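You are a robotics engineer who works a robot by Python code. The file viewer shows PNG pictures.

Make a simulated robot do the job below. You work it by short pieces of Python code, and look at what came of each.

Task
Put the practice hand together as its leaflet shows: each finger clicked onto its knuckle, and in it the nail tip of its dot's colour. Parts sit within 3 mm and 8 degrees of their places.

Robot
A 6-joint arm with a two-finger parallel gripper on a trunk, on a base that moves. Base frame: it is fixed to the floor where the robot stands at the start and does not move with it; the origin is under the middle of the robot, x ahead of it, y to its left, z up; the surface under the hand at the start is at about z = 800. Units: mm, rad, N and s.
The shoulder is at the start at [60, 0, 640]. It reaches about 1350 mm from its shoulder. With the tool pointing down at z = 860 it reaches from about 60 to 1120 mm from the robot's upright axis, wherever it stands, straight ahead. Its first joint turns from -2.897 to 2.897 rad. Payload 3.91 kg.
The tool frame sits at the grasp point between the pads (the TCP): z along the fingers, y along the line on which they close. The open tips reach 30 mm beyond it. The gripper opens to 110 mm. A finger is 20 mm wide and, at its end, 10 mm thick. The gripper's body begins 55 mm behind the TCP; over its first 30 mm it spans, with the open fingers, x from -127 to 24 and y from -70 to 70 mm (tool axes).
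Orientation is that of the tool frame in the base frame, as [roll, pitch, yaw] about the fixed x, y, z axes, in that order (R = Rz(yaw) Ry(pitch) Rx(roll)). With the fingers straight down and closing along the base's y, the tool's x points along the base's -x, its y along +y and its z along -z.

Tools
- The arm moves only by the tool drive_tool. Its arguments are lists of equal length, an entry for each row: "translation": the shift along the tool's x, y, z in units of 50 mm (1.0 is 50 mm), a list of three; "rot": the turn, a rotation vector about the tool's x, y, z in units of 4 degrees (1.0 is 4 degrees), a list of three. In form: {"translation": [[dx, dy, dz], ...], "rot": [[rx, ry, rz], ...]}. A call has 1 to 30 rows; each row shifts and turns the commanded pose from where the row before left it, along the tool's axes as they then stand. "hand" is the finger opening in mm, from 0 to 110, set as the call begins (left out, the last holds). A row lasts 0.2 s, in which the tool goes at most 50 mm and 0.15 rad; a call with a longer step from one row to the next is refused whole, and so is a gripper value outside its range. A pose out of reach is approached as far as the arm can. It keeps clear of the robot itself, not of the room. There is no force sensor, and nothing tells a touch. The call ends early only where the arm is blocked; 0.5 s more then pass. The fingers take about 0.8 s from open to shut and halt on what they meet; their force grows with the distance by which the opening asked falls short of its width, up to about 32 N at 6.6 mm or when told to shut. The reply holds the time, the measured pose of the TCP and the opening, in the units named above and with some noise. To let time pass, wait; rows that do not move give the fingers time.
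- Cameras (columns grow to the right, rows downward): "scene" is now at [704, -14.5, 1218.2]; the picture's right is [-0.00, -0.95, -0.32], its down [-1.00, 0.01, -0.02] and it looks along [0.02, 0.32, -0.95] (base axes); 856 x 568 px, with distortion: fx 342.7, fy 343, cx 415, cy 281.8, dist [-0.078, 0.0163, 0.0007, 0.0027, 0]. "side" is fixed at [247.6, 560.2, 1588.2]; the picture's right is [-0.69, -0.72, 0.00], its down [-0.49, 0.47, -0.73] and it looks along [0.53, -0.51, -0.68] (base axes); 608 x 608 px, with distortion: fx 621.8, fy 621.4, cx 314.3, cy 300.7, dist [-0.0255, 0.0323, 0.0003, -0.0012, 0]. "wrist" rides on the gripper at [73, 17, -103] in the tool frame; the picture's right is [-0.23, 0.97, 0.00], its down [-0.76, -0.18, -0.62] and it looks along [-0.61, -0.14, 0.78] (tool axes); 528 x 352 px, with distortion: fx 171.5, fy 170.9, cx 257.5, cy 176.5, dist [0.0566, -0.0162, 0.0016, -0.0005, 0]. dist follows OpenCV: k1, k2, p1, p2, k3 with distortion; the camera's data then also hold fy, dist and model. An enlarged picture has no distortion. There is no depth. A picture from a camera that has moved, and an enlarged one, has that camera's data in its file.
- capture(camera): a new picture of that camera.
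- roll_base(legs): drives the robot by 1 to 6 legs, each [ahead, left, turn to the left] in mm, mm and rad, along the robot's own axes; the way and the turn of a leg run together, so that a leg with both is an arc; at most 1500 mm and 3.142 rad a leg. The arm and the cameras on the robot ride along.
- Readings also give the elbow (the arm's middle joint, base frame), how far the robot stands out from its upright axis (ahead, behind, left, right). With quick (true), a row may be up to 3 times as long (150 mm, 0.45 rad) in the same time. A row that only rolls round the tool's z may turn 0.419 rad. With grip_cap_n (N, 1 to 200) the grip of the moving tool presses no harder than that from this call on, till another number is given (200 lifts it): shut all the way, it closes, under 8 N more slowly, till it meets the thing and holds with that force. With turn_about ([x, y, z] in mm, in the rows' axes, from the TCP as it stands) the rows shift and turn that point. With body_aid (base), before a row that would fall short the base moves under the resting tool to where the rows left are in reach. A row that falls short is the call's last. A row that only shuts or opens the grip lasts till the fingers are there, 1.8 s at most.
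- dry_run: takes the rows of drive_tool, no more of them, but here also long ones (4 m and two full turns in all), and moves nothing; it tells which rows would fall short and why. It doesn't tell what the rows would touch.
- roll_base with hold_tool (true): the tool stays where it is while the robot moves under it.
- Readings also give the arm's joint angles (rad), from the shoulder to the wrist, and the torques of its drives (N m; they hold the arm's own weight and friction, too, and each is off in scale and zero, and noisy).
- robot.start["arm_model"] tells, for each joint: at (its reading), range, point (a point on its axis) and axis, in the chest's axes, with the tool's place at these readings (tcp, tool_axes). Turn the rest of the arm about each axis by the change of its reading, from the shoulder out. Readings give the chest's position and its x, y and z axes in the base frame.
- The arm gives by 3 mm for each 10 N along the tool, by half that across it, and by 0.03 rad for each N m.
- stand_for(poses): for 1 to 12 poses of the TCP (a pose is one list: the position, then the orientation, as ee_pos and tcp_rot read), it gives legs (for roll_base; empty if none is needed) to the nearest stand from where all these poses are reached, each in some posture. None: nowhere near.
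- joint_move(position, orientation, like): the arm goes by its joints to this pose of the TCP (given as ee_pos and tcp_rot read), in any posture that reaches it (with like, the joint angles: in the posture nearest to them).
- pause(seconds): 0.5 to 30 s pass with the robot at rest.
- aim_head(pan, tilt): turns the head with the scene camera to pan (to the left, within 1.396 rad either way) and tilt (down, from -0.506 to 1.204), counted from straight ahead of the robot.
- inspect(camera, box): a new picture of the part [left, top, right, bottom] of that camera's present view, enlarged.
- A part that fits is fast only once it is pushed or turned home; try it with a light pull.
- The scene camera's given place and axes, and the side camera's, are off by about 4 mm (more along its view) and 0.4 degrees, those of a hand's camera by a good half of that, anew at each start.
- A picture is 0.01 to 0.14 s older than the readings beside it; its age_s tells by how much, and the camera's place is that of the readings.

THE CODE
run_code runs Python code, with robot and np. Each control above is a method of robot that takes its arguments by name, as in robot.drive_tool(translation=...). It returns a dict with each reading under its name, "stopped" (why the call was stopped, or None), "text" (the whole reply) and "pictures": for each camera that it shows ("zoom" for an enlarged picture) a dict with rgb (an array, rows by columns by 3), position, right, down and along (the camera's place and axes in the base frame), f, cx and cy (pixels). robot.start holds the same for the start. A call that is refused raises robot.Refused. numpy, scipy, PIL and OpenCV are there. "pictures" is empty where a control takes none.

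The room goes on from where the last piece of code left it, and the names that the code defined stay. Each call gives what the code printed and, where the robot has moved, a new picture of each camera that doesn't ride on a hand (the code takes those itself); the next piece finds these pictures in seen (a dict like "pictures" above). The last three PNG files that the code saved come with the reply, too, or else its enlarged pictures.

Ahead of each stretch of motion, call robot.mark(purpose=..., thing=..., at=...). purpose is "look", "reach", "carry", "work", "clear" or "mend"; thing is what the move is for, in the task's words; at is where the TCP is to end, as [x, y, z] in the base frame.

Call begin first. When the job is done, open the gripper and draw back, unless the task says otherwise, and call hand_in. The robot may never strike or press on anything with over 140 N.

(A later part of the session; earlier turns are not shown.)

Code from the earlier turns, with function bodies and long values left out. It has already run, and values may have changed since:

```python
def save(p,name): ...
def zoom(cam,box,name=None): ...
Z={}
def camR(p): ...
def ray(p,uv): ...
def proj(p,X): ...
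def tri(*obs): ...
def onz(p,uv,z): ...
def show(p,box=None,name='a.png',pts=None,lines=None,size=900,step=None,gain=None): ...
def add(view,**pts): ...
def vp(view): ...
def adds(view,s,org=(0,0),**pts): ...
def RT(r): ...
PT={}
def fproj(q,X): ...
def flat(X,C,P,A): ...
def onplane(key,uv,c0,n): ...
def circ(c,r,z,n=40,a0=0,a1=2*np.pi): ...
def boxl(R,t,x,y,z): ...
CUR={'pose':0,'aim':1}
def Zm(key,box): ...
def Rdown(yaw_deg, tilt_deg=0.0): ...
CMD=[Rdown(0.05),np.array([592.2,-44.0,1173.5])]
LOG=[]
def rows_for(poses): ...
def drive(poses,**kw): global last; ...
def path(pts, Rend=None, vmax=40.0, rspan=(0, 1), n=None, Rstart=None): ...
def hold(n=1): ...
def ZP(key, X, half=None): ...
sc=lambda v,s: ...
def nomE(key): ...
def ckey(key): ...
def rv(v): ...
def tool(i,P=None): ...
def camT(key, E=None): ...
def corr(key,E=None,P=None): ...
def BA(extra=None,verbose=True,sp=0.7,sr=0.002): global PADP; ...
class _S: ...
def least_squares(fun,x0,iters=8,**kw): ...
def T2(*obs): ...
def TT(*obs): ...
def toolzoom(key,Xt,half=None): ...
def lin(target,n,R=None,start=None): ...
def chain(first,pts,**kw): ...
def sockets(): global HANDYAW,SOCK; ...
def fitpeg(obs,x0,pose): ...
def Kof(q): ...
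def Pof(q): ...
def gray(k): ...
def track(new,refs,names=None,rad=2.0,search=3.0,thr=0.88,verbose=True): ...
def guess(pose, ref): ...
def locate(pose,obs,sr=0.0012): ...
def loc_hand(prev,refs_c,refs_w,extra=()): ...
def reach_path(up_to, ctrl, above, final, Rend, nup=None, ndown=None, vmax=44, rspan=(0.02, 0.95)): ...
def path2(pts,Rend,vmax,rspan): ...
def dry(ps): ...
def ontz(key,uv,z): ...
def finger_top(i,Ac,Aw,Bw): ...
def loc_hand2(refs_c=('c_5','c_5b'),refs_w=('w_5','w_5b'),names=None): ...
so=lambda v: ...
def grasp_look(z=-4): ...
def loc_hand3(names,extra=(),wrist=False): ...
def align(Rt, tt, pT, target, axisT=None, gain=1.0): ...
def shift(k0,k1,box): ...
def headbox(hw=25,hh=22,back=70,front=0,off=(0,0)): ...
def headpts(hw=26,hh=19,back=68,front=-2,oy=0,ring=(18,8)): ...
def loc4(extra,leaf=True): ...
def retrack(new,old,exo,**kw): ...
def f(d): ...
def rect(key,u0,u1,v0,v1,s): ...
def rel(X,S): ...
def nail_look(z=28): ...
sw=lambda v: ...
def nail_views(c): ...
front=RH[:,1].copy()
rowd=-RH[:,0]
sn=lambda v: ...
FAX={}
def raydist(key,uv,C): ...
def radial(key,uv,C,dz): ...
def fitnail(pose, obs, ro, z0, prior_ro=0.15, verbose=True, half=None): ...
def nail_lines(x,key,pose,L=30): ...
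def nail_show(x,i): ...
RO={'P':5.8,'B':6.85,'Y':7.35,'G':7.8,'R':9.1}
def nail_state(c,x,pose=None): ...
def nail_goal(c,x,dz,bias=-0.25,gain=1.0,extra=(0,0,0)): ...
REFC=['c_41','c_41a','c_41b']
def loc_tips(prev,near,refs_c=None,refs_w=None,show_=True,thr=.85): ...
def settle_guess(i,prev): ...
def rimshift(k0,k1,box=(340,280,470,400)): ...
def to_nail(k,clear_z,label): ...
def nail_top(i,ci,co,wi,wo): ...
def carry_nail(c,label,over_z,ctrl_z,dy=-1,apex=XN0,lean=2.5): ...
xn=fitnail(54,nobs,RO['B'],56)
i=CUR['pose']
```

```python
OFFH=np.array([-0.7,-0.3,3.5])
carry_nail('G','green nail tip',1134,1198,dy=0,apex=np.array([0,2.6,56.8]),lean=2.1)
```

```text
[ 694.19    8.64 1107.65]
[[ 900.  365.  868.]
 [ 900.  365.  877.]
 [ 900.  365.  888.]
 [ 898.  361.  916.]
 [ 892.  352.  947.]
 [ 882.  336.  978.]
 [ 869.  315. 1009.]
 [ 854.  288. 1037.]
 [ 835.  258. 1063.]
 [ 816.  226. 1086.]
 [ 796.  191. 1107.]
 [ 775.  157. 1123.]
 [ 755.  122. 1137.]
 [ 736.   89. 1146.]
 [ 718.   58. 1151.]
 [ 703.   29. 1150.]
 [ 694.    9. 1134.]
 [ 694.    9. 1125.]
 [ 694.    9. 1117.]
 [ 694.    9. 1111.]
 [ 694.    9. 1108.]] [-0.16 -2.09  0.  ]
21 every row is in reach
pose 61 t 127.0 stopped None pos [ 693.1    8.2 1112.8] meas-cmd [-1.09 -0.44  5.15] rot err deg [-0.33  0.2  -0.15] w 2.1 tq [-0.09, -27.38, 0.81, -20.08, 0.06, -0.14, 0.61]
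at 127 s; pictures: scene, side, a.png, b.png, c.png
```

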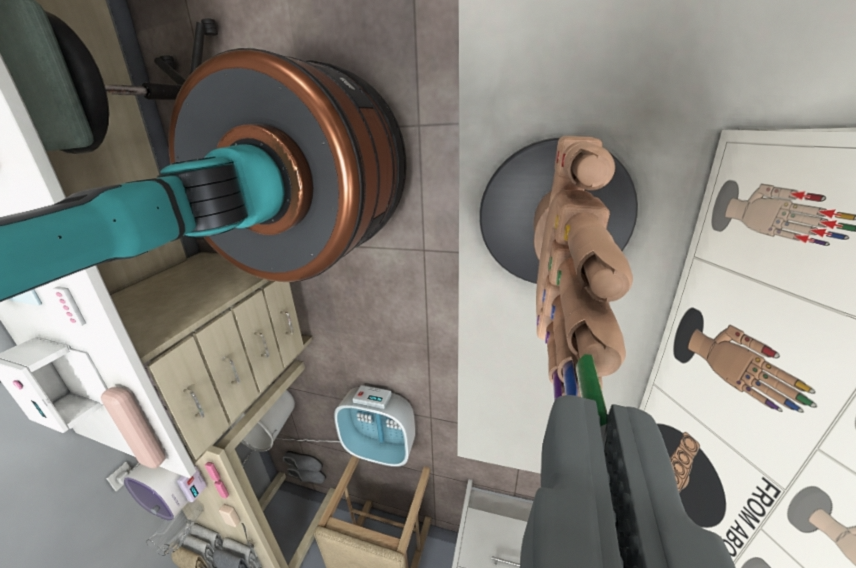

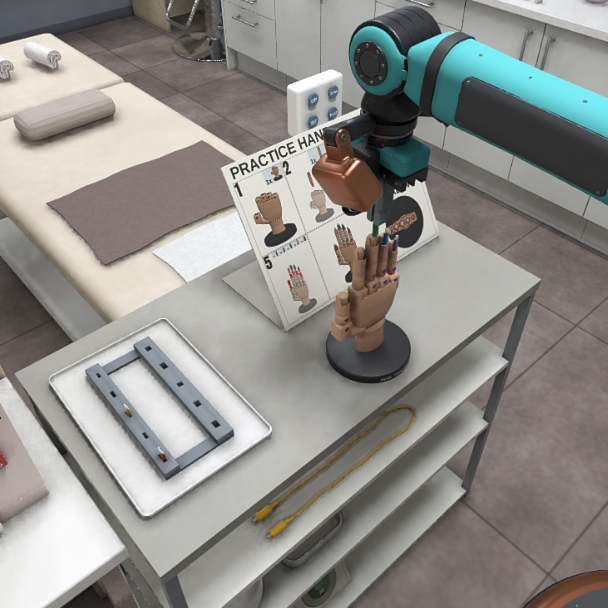

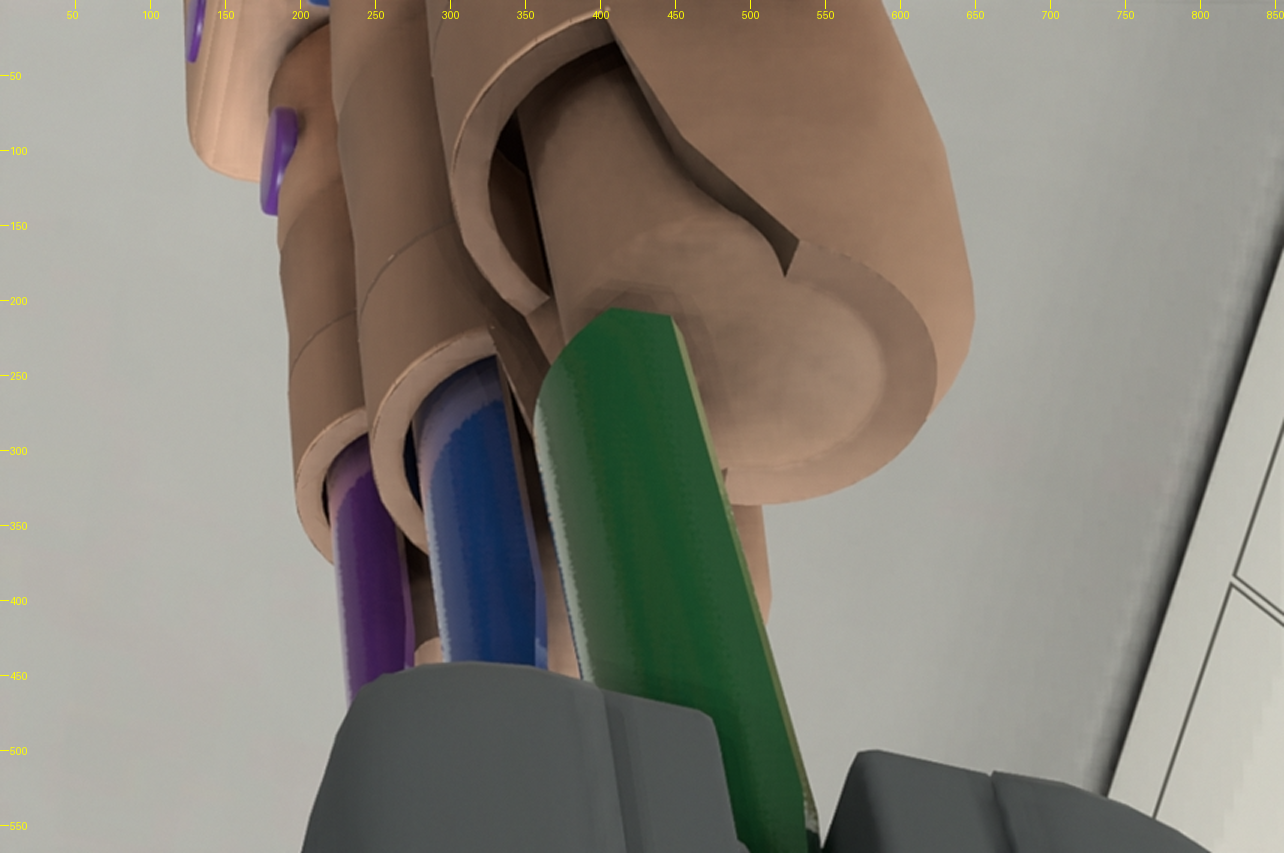

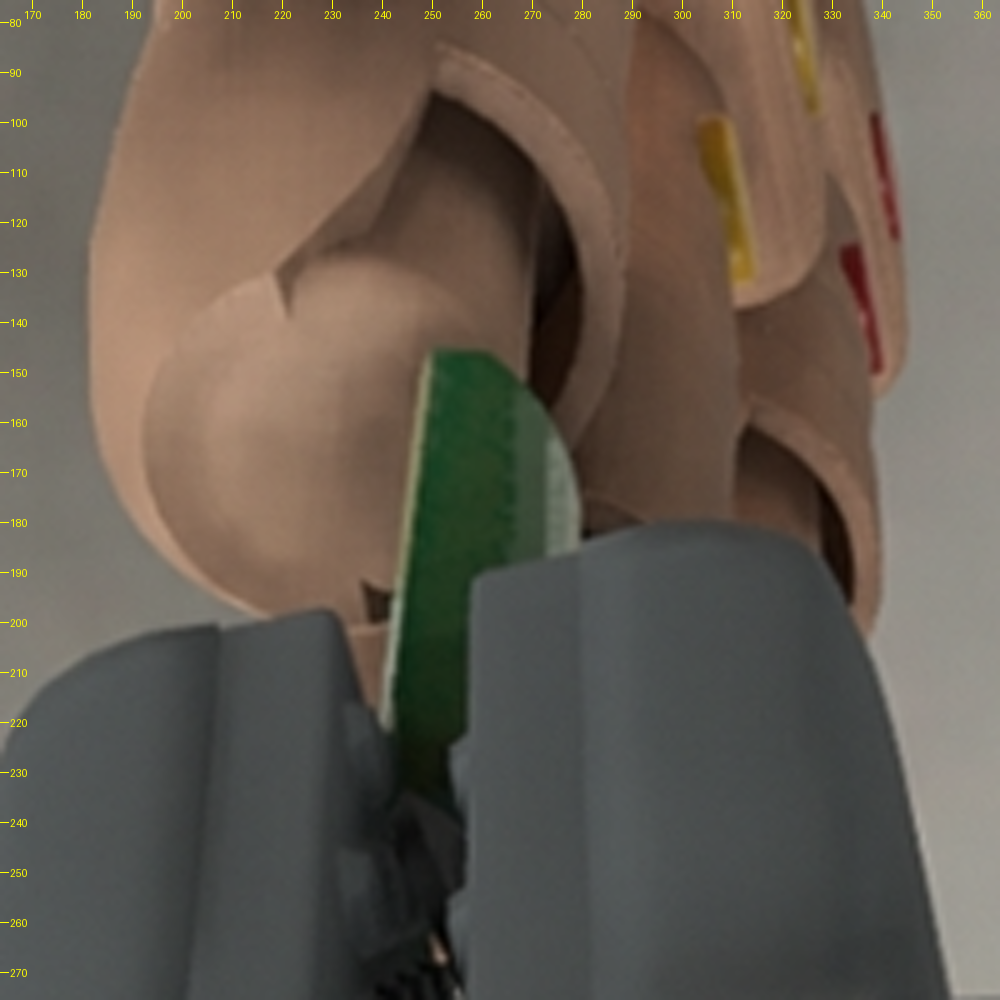

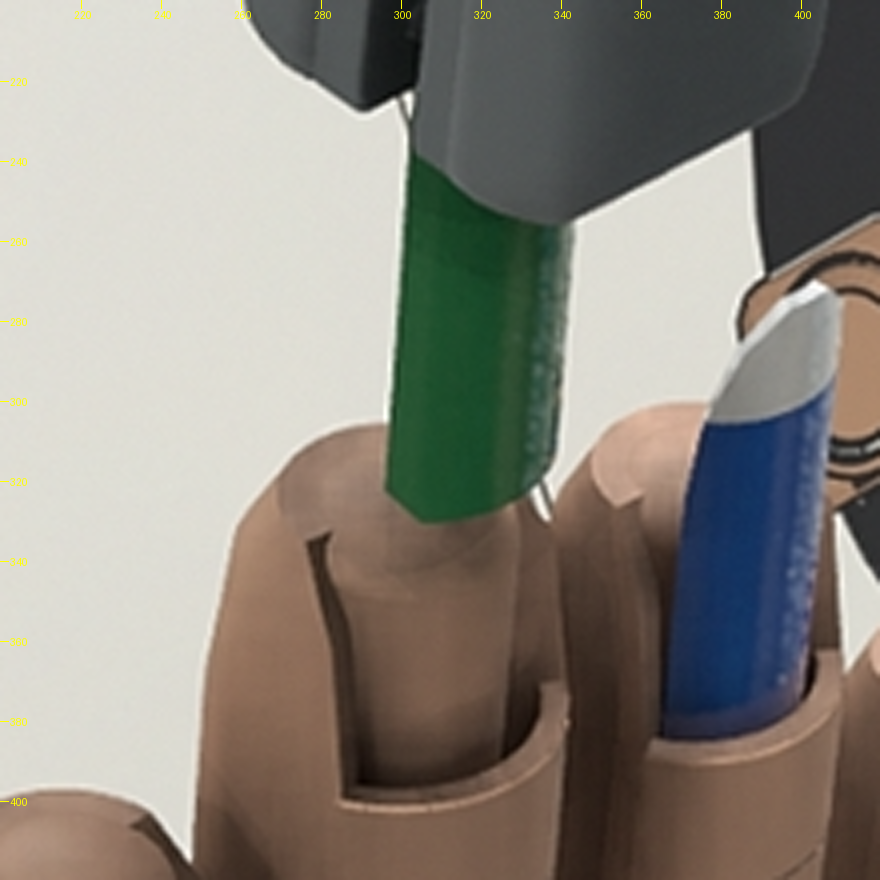

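```python
i=61; C,Wk,S='c_61','w_61','s_61'
ob=[(n,C,sc(p,1.5)) for n,p in dict(tGAo=(799,238),tGAi=(785,276),tGBi=(728,467),bGAo=(606,8),bGAi=(619,42),bGBi=(549,296),bGBo=(527,315)).items()]
ob+=[(n,Wk,sn(p)) for n,p in dict(tGBo=(275,273),tGBi=(289,318),bGBo=(437,47),bGBi=(431,90),tGAi=(362,580),tGAo=(367,622)).items()]
R,t=locate(i,ob)
for n,v,uv in ob: print(n,v,(proj(corr(v),PT[n])-uv).round(1))
for n,p in dict(tGAo=(307,542),tGAi=(331,532),bGAo=(340,802)).items(): print(n,(proj(corr(S),PT[n])-so(p)).round(1))
nobs=[('ctop',C,sc((671,316),1.5),-1),('cbot',C,sc((612,307),1.5),-1),('edge',C,sc((801,790),1.5),-1),('edge',C,sc((737,550),1.5),-1),('sil',C,sc((535,420),1.5),0),('sil',C,sc((581,675),1.5),0),('arc',C,sc((560,352),1.5),0),
('ctop',Wk,sn((432,351)),1),('cbot',Wk,sn((478,351)),1),('edge',Wk,sn((393,720)),1),('sil',Wk,sn((581,520)),0),('sil',Wk,sn((581,545)),0),('arc',Wk,sn((535,392)),0),
('cbot',S,so((423,522)),-1),('edge',S,so((413,160)),-1),('edge',S,so((387,480)),-1),('arc',S,so((490,513)),0),('sil',S,so((560,430)),0),('sil',S,so((577,230)),0)]
xn=fitnail(i,nobs,RO['G'],56.5); nail_state('G',xn); nail_show(xn,i)
for n in ['bGAi','bGAo','bGBi','bGBo','tGAi','tGAo','tGBi','tGBo']:
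    e=PT[n]-FAX['G']; print(n,round(e@rowd,2),round(e@front,2),round(e[2],2),round(np.hypot(e@rowd,e@front),2))
```

```text
located 61 [ 693.56    9.36 1111.63] true-cmd [-0.63  0.72  3.98] [-0.32  0.22 -0.14] n 13 res 1.03 3.9
tGAo c_61 [1.1 0.3]
tGAi c_61 [0.6 0. ]
tGBi c_61 [ 0.7 -0.6]
bGAo c_61 [-0.9  2. ]
bGAi c_61 [-4.9  1.1]
bGBi c_61 [ 1.2 -1. ]
bGBo c_61 [ 0.  -0.9]
tGBo w_61 [-0.6 -0.5]
tGBi w_61 [0.4 0.4]
bGBo w_61 [2.1 1.4]
bGBi w_61 [ 0.3 -0.9]
tGAi w_61 [-0.4 -1.1]
tGAo w_61 [0.7 0.5]
tGAo [0.  0.7]
tGAi [0.8 0.2]
bGAo [0.9 0.3]
nail origin [ 0.05 -4.74 56.44] rot deg [-1.93  0.61 -1.04] ro,al,al2,ch [7.77 0.95 0.69 2.09] 
 sd [0.06 0.15 0.11] [0.17 0.35 0.34] [0.14 0.02 0.01 0.14] 
 res [ 0.1 -0.1 -0.1 -0.7  0.7  0.6 -0.3 -1.1 -1.6  0.3  0.9 -1.2 -0.5 -0.6  1.9  0.4  0.9 -0.3  0.2  0.6  1.2  0.4  0.6  0.1  1.1 -0.1 -0.   0.1  0.6
 -0.2  0.2  0.2  0.1  0.4 -0.5 -0.3 -0. ]
 apex at end [ 0.19  3.02 56.18] apex at grip [-0.14  2.03 26.76]
nail end: along row 0.51  front 0.64  above tip 5.09 | rot (hand axes) deg [-0.03  0.96 -0.89]
bGAi 6.68 4.72 -12.93 8.18
bGAo 8.2 5.28 -13.01 9.76
bGBi -6.88 4.6 -13.07 8.28
bGBo -7.95 5.42 -12.8 9.63
tGAi 4.77 -0.3 -0.03 4.77
tGAo 6.65 -0.4 0.03 6.66
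tGBi -4.8 -0.26 0.02 4.81
tGBo -6.61 -0.44 -0.01 6.63
at 127 s; pictures: a.png, b.png, c.png
```

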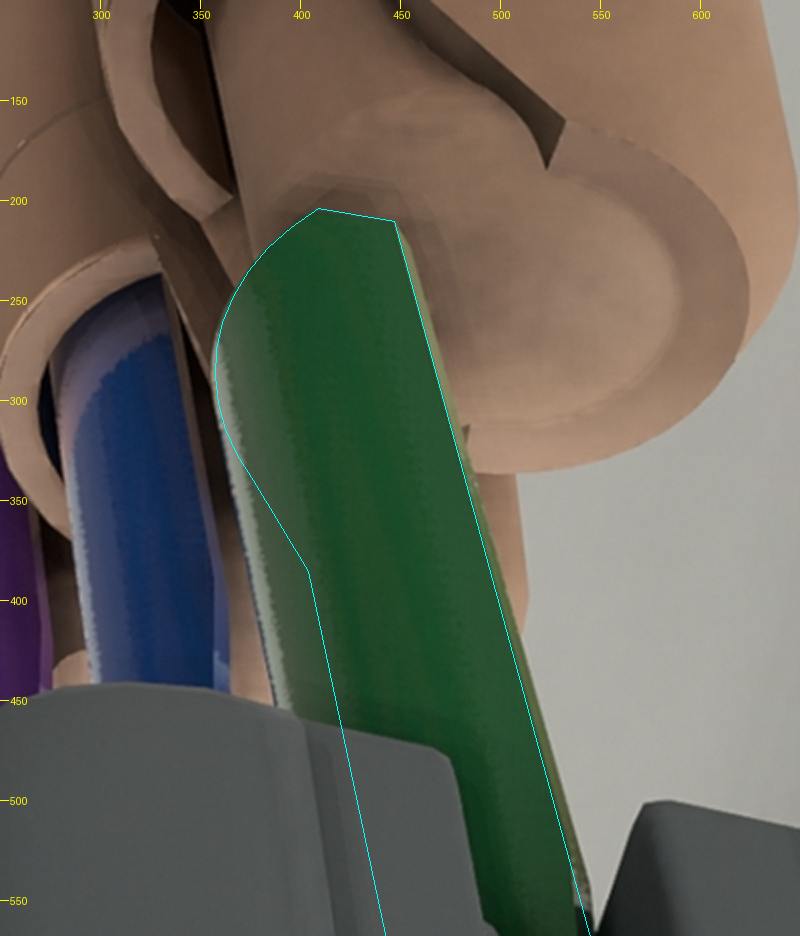

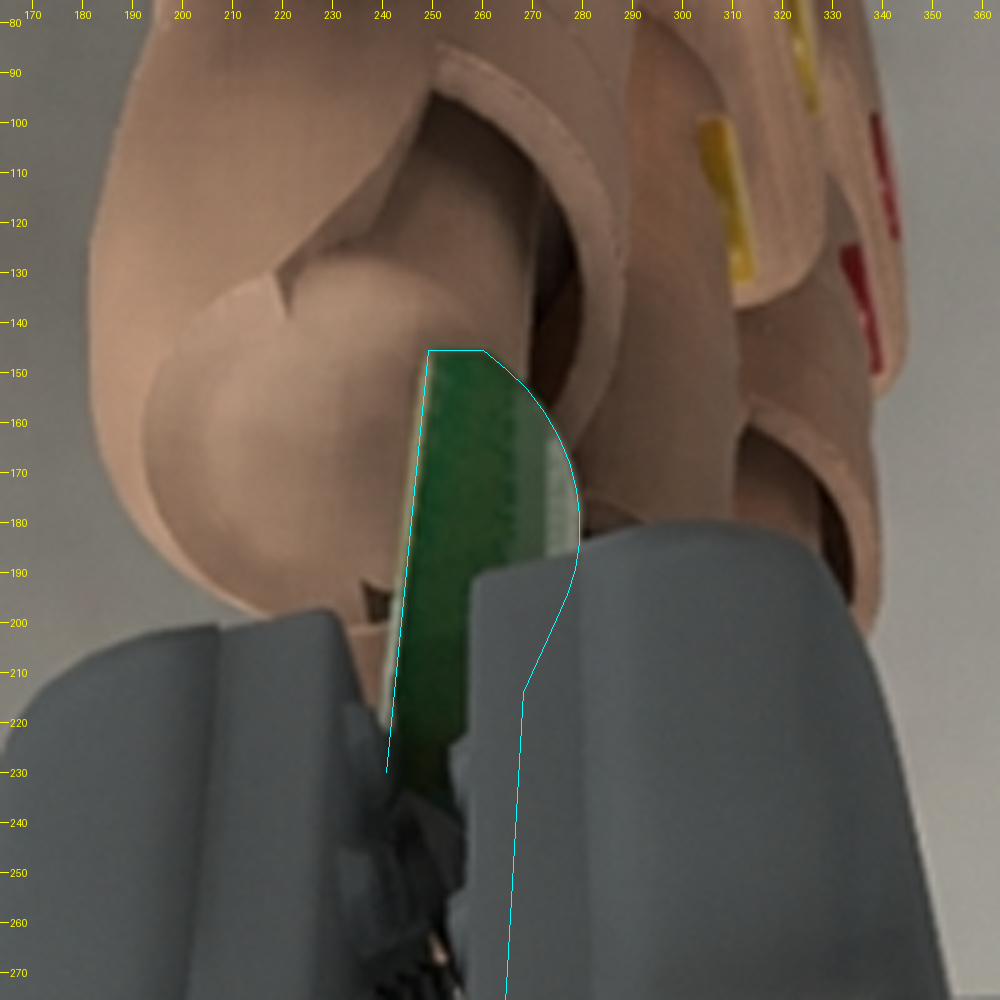

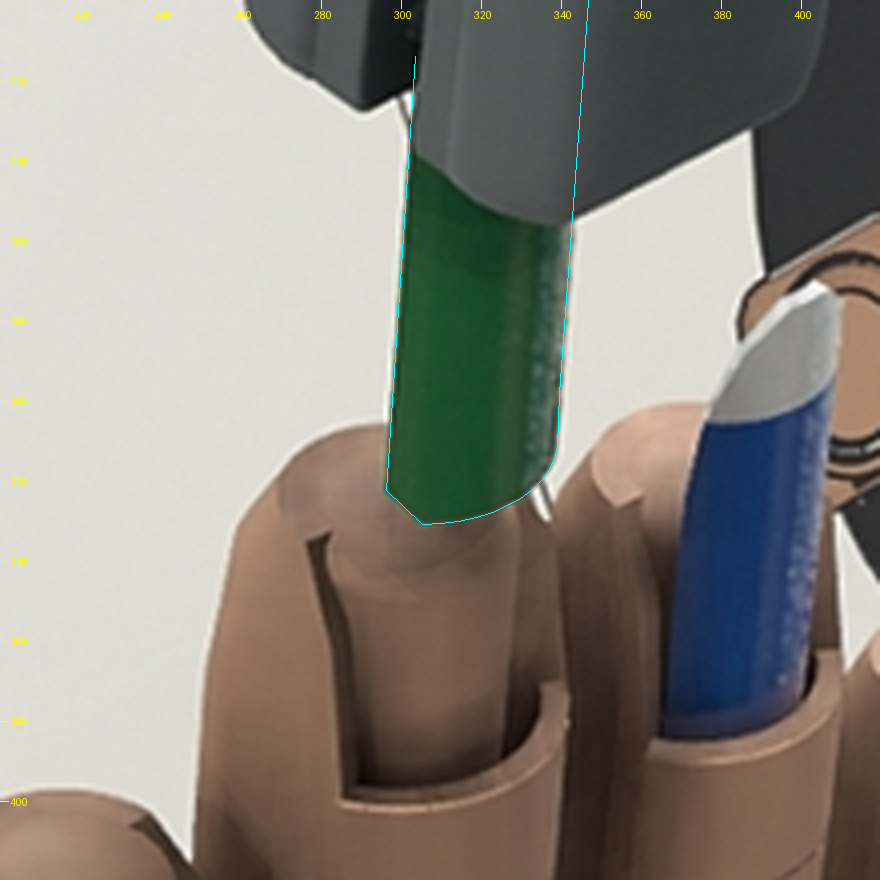

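```python
for n,v,uv in ob:
    if n not in('bGAi',) and (n,v)!=('bGBo','w_61'): add(v,**{n:uv})
Rn,tn=nail_goal('G',xn,0.0,extra=(0,0,0.2))
robot.mark(purpose='carry',thing='green nail tip',at=(tn+[0,0,-21]).round().tolist())
drive(lin(tn,3,Rn))
ob=loc_tips(61,[FAX['G']],['c_61']+REFC,['w_61'])
nail_state('G',xn); i=CUR['pose']; ZP('s_%d'%i,FAX['G']+[0,0,5],45); nail_show(xn,i)
```

```text
nail end: along row 0.51  front 0.64  above tip 5.09 | rot (hand axes) deg [-0.03  0.96 -0.89]
turn [ 0.96 -0.1  -0.89] shift [ 0.75 -1.53 -5.09]
pose 62 t 128.0 stopped None pos [ 693.9    8.6 1107.6] meas-cmd [-1.04  1.49  4.84] rot err deg [-0.29 -0.18  0.11] w 2.1 tq [0.19, -27.52, 0.44, -20.03, 0.13, -0.11, 0.62]
located 62 [ 694.44    8.03 1106.79] true-cmd [-0.49  0.92  4.04] [-0.26 -0.15  0.11] n 20 res 0.89 16.59
located 62 [ 694.49    8.15 1106.84] true-cmd [-0.45  1.04  4.08] [-0.37 -0.13  0.29] n 22 res 0.77 8.74
[('bPBo', 'c'), ('tGAi', 'c'), ('bGAo', 'c'), ('bGAi', 'c'), ('bGBo', 'c'), ('bBAo', 'c'), ('tGAo', 'c'), ('tGBi', 'c'), ('bGBi', 'c'), ('bPBo', 'c'), ('tGAi', 'c'), ('bGAo', 'c'), ('bGAi', 'c'), ('bGBo', 'c'), ('bBAo', 'c'), ('tGAo', 'c'), ('bGBi', 'c'), ('tGBo', 'w'), ('tGBi', 'w'), ('bGBi', 'w'), ('L2', 'w'), ('L5', 'w')]
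nail end: along row 0.31  front -0.76  above tip 0.29 | rot (hand axes) deg [ 0.36  0.03 -0.43]
at 128 s; pictures: scene, side, a.png, b.png, c.png
```

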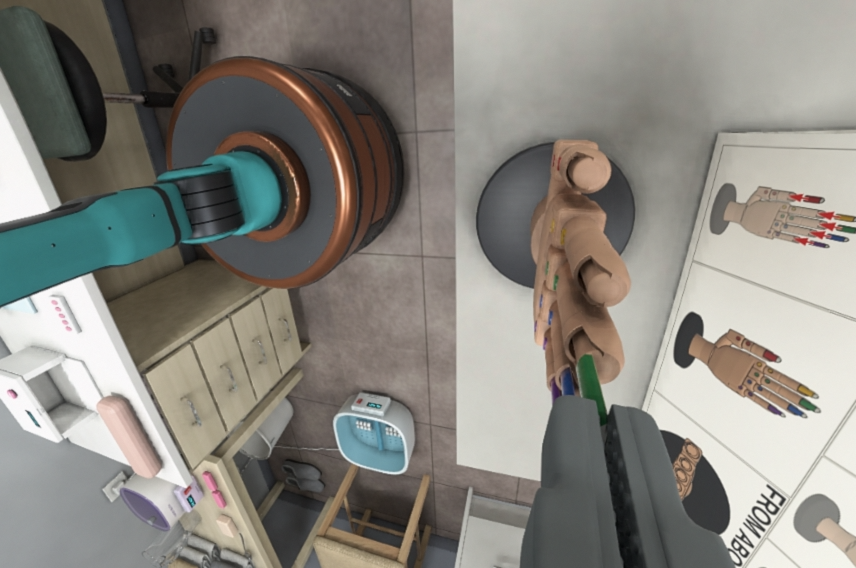

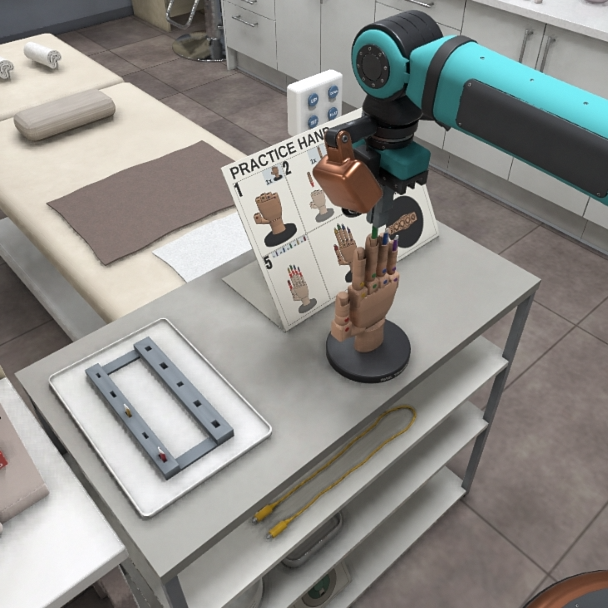

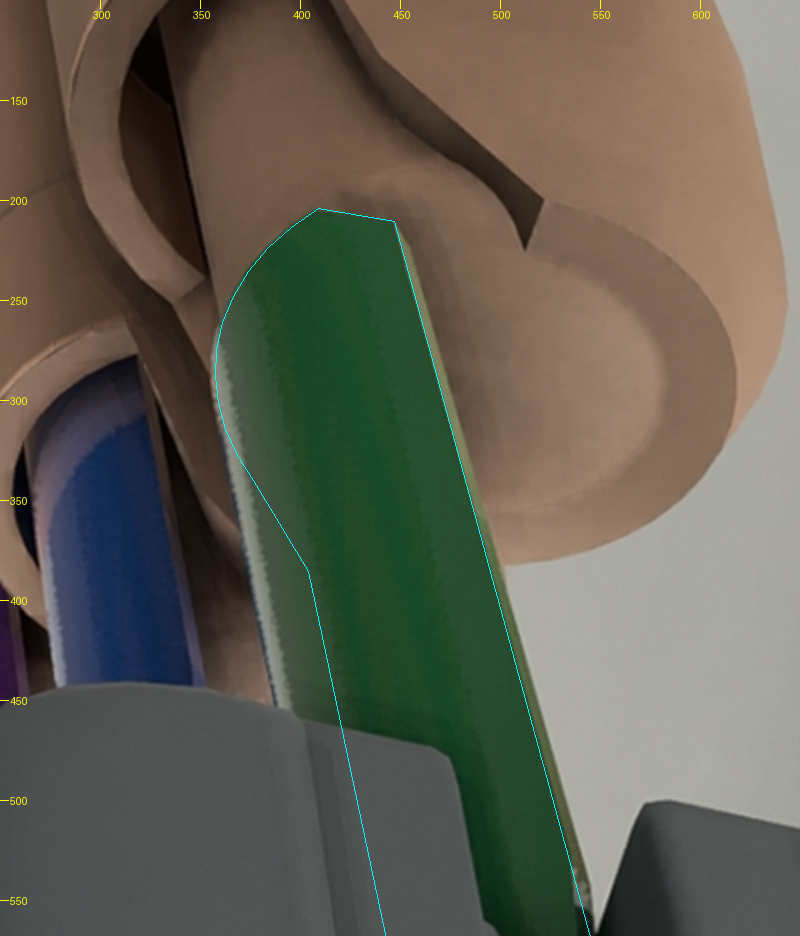

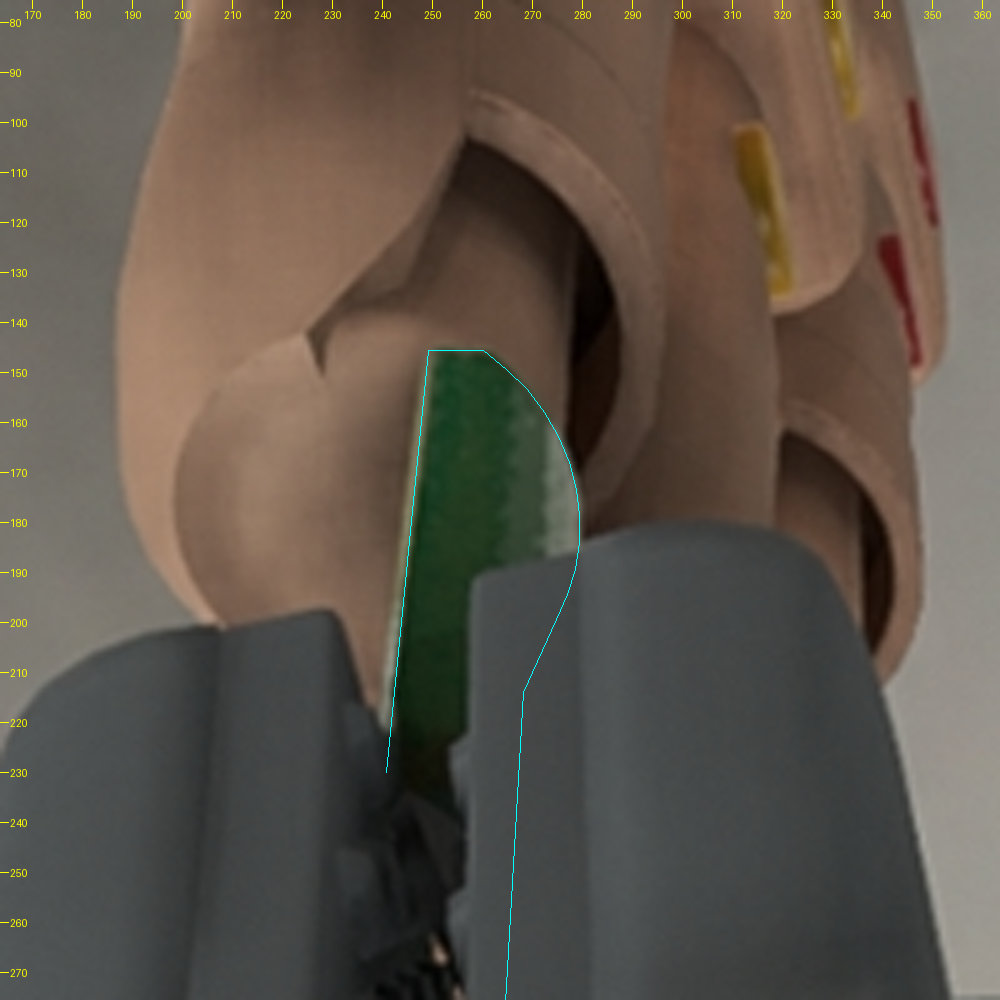

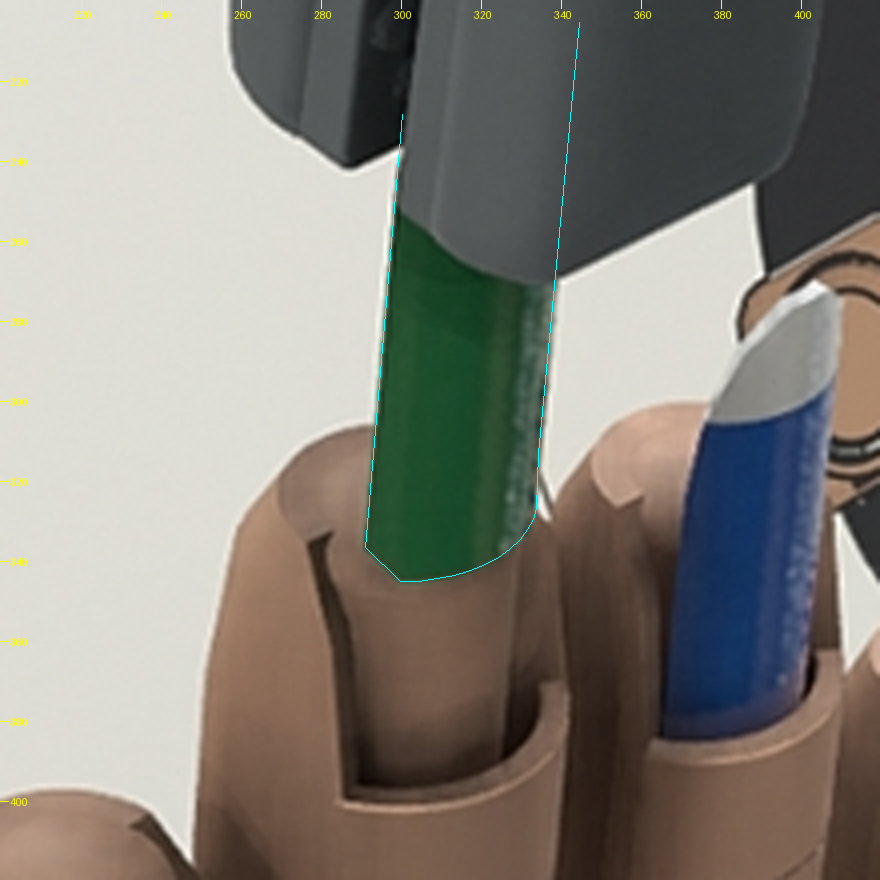

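```python
t0=CMD[1].copy(); d=0.42*front-0.3*rowd
ps=[(CMD[0],t0+[0,0,-z]+d*min(1,z/2)) for z in (2,5.3,8.8,11.8)]
robot.mark(purpose='work',thing='green nail tip',at=(t0+[0,0,-19]).round().tolist())
drive(ps)
ob=loc_tips(62,[FAX['G']+[0,0,-5]],['c_61']+REFC,['w_61'])
nail_state('G',xn); i=CUR['pose']; ZP('s_%d'%i,FAX['G']+[0,0,5],45); nail_show(xn,i)
```

```text
pose 63 t 129.0 stopped None pos [ 692.3    7.6 1106.7] meas-cmd [-2.19  0.76 15.74] rot err deg [-0.29 -0.75  0.22] w 2.1 tq [1.3, -12.39, 1.17, -3.71, -0.19, 0.76, 0.49]
numpy/_core/fromnumeric.py:3860: RuntimeWarning: Mean of empty slice.
  return _methods._mean(a, axis=axis, dtype=dtype,
numpy/_core/_methods.py:144: RuntimeWarning: invalid value encountered in scalar divide
  ret = ret.dtype.type(ret / rcount)
Traceback (most recent call last):
  File "code98", line 5, in <module>
    ob=loc_tips(62,[FAX['G']+[0,0,-5]],['c_61']+REFC,['w_61'])
  File "code74", line 29, in loc_tips
    R,t=locate(i,ob)
        ~~~~~~^^^^^^
  File "code30", line 42, in locate
    print('located',pose,t,'true-cmd',t-c[2],np.degrees(Rot.from_matrix(R@c[1].T).as_rotvec()),'n',len(obs),'res',np.median(e).round(2),e.max().round(2))
                                                                                                                                        ~~~~~^^
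ValueError: zero-size array to reduction operation maximum which has no identity
at 129 s; pictures: scene, side, 479_zoom.png, 480_zoom.png, 481_zoom.png
```

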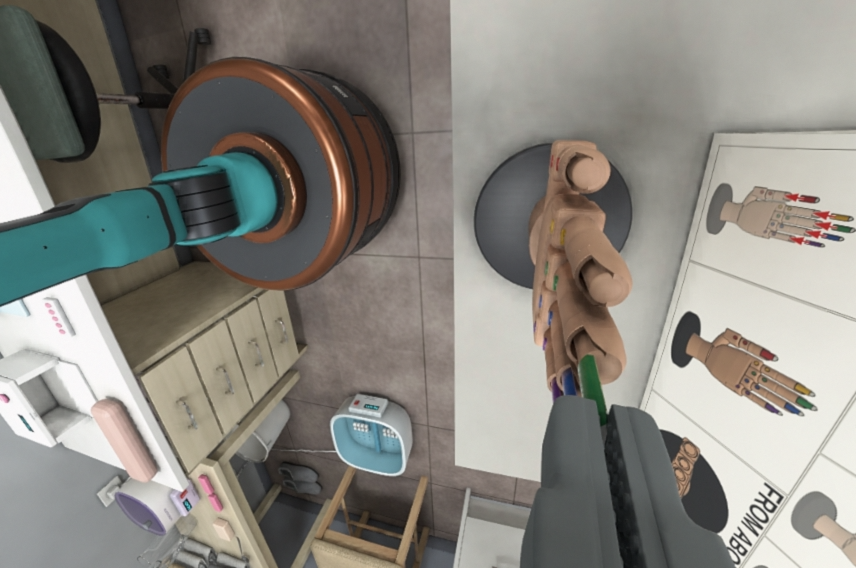

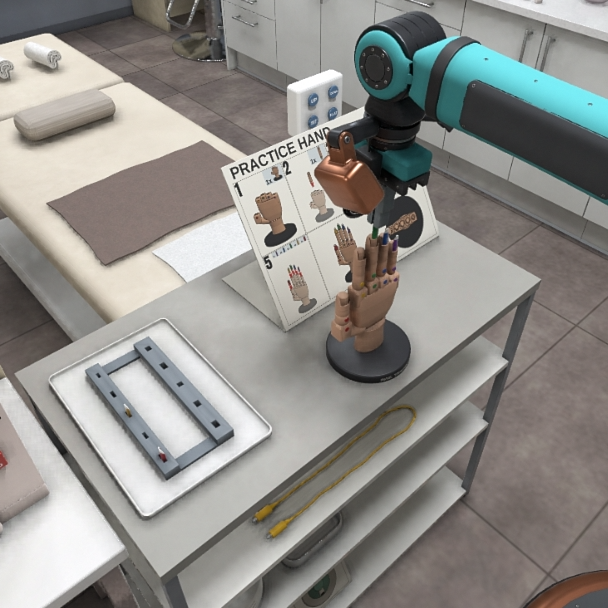

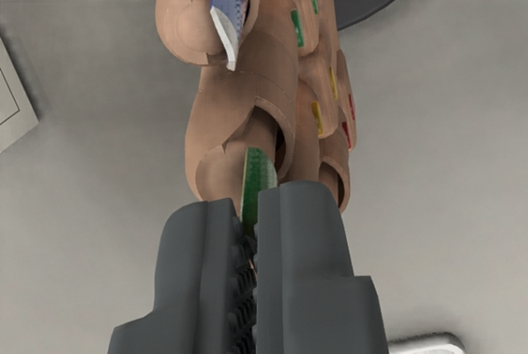

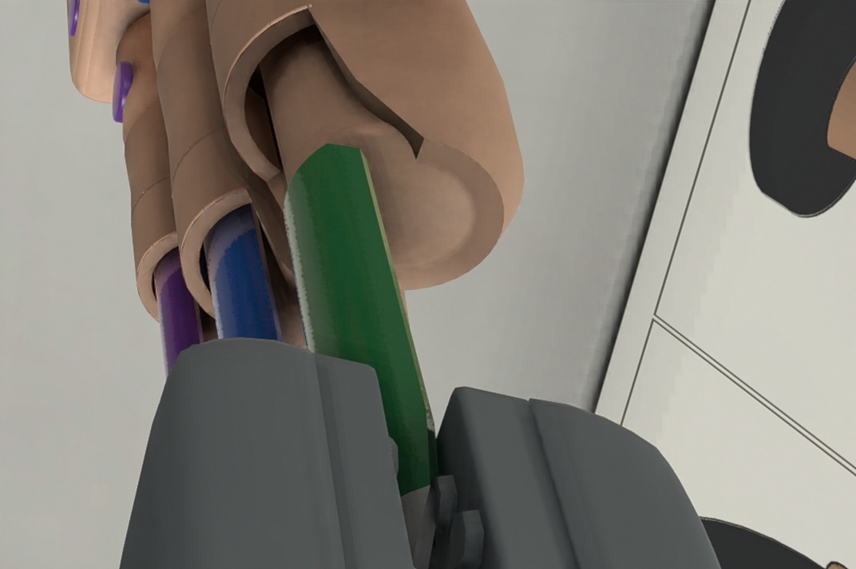

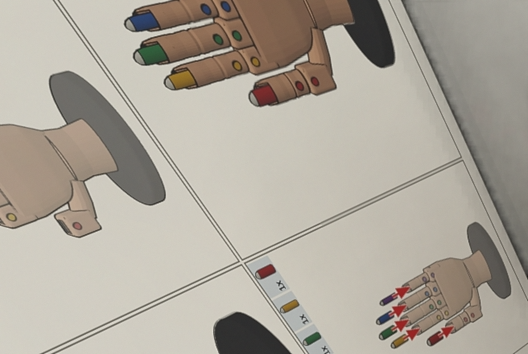

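```python
c62={l[0]:l for l in LOG}[62]
tn=c62[2]+0.55*front-0.3*rowd+[0,0,1.6]
robot.mark(purpose='mend',thing='green nail tip',at=tn.round().tolist())
drive(lin(tn,3))
ob=loc_tips(62,[FAX['G']],['c_61']+REFC,['w_61'])
nail_state('G',xn); i=CUR['pose']; ZP('s_%d'%i,FAX['G']+[0,0,5],45); nail_show(xn,i)
```

```text
pose 64 t 130.2 stopped None pos [ 694.     8.2 1108.5] meas-cmd [-0.36  1.35  4.14] rot err deg [-0.39  0.01  0.17] w 2.1 tq [-0.42, -27.81, 1.03, -20.75, 0.1, -0.1, 0.52]
located 64 [ 694.39    7.8  1107.74] true-cmd [0.02 0.95 3.38] [-0.42 -0.06  0.36] n 23 res 0.95 38.39
located 64 [ 694.44    7.81 1107.75] true-cmd [0.07 0.96 3.4 ] [-0.4  -0.02  0.34] n 21 res 0.62 4.51
[('bPBo', 'c'), ('tGAo', 'c'), ('tGAi', 'c'), ('bGAo', 'c'), ('bGAi', 'c'), ('bGBo', 'c'), ('bBAo', 'c'), ('bGBi', 'c'), ('bPBo', 'c'), ('tGAo', 'c'), ('tGAi', 'c'), ('bGAo', 'c'), ('bGAi', 'c'), ('bGBo', 'c'), ('bBAo', 'c'), ('bGBi', 'c'), ('tGBo', 'w'), ('tGBi', 'w'), ('bGBi', 'w'), ('L2', 'w'), ('L5', 'w')]
nail end: along row -0.08  front -0.63  above tip 1.21 | rot (hand axes) deg [ 0.26  0.07 -0.48]
at 130 s; pictures: scene, side, a.png, b.png, c.png
```

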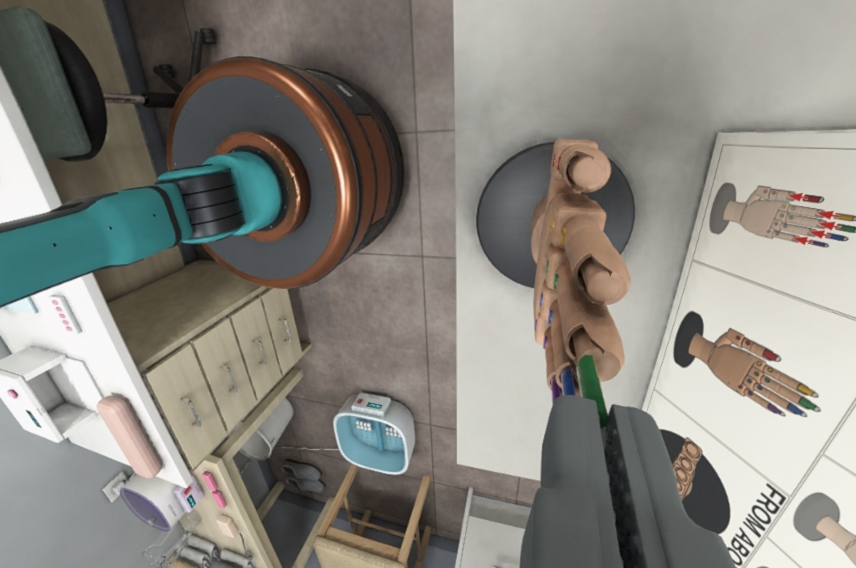

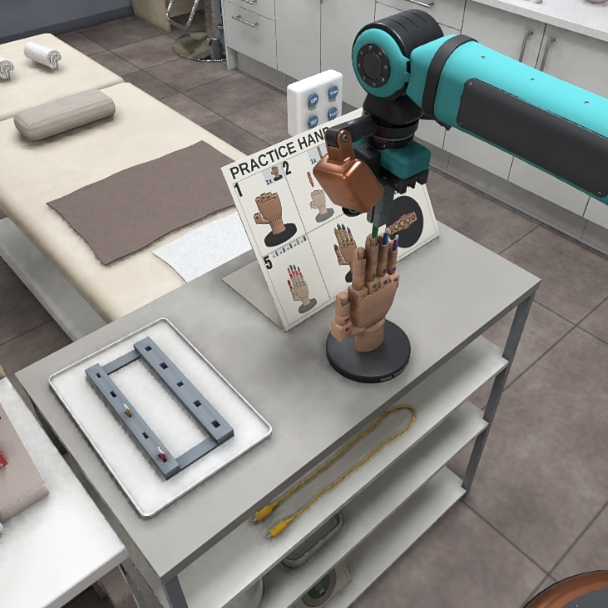

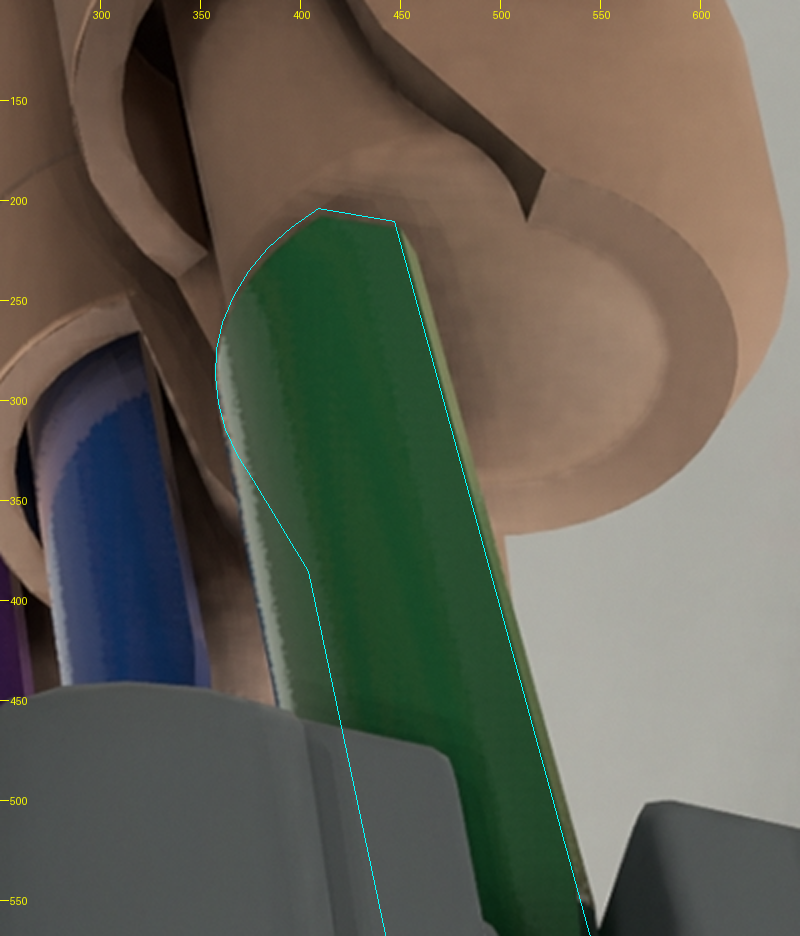

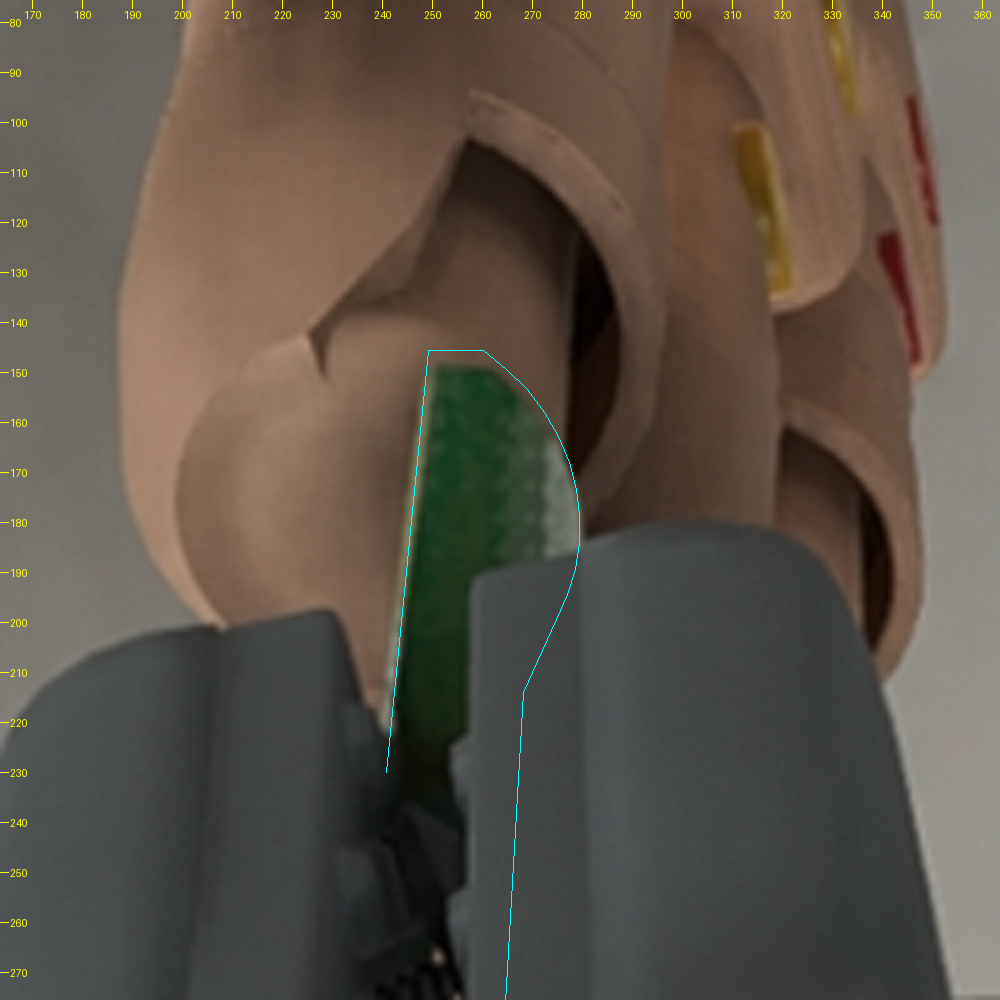

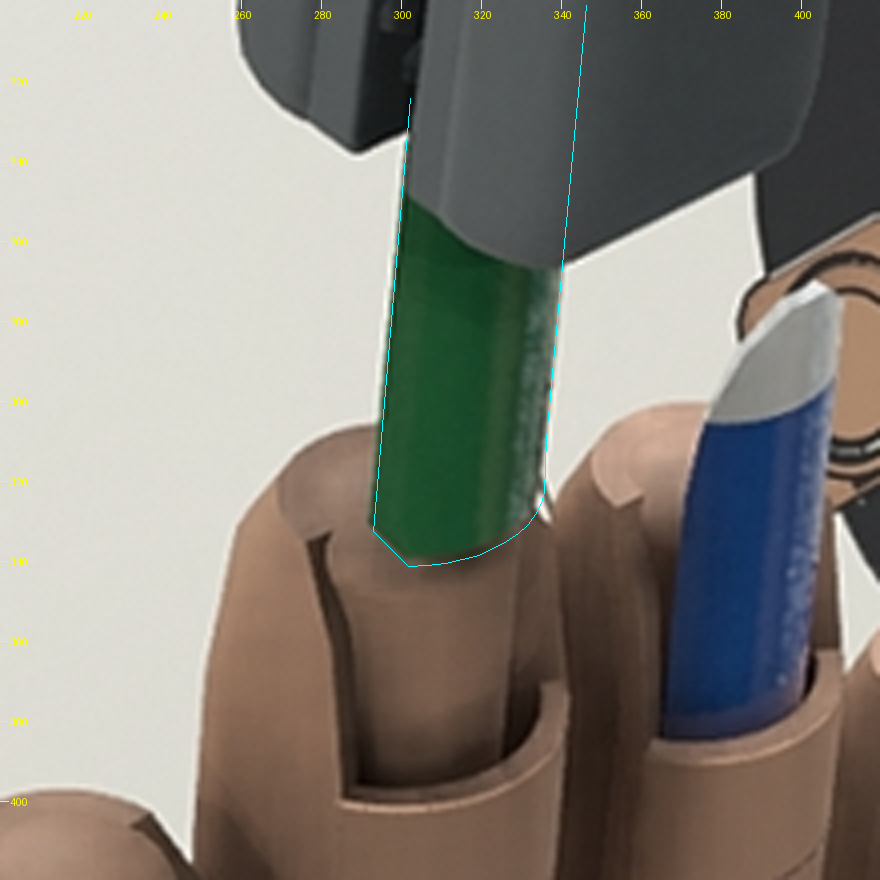

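```python
i=64
show(Z['c_%d'%i],None,'a.png',size=1284); show(Z['w_%d'%i],(164,76,364,276),'b.png',size=1000); show(Z['s_%d'%i],(200,200,420,420),'c.png',size=880)
print(shift('s_62','s_64',(250,370,340,420)),shift('s_62','s_64',(360,270,415,390)))
```

```text
[-0.07 -0.06  1.  ] [0.   0.02 1.  ]
at 130 s; pictures: a.png, b.png, c.png
```

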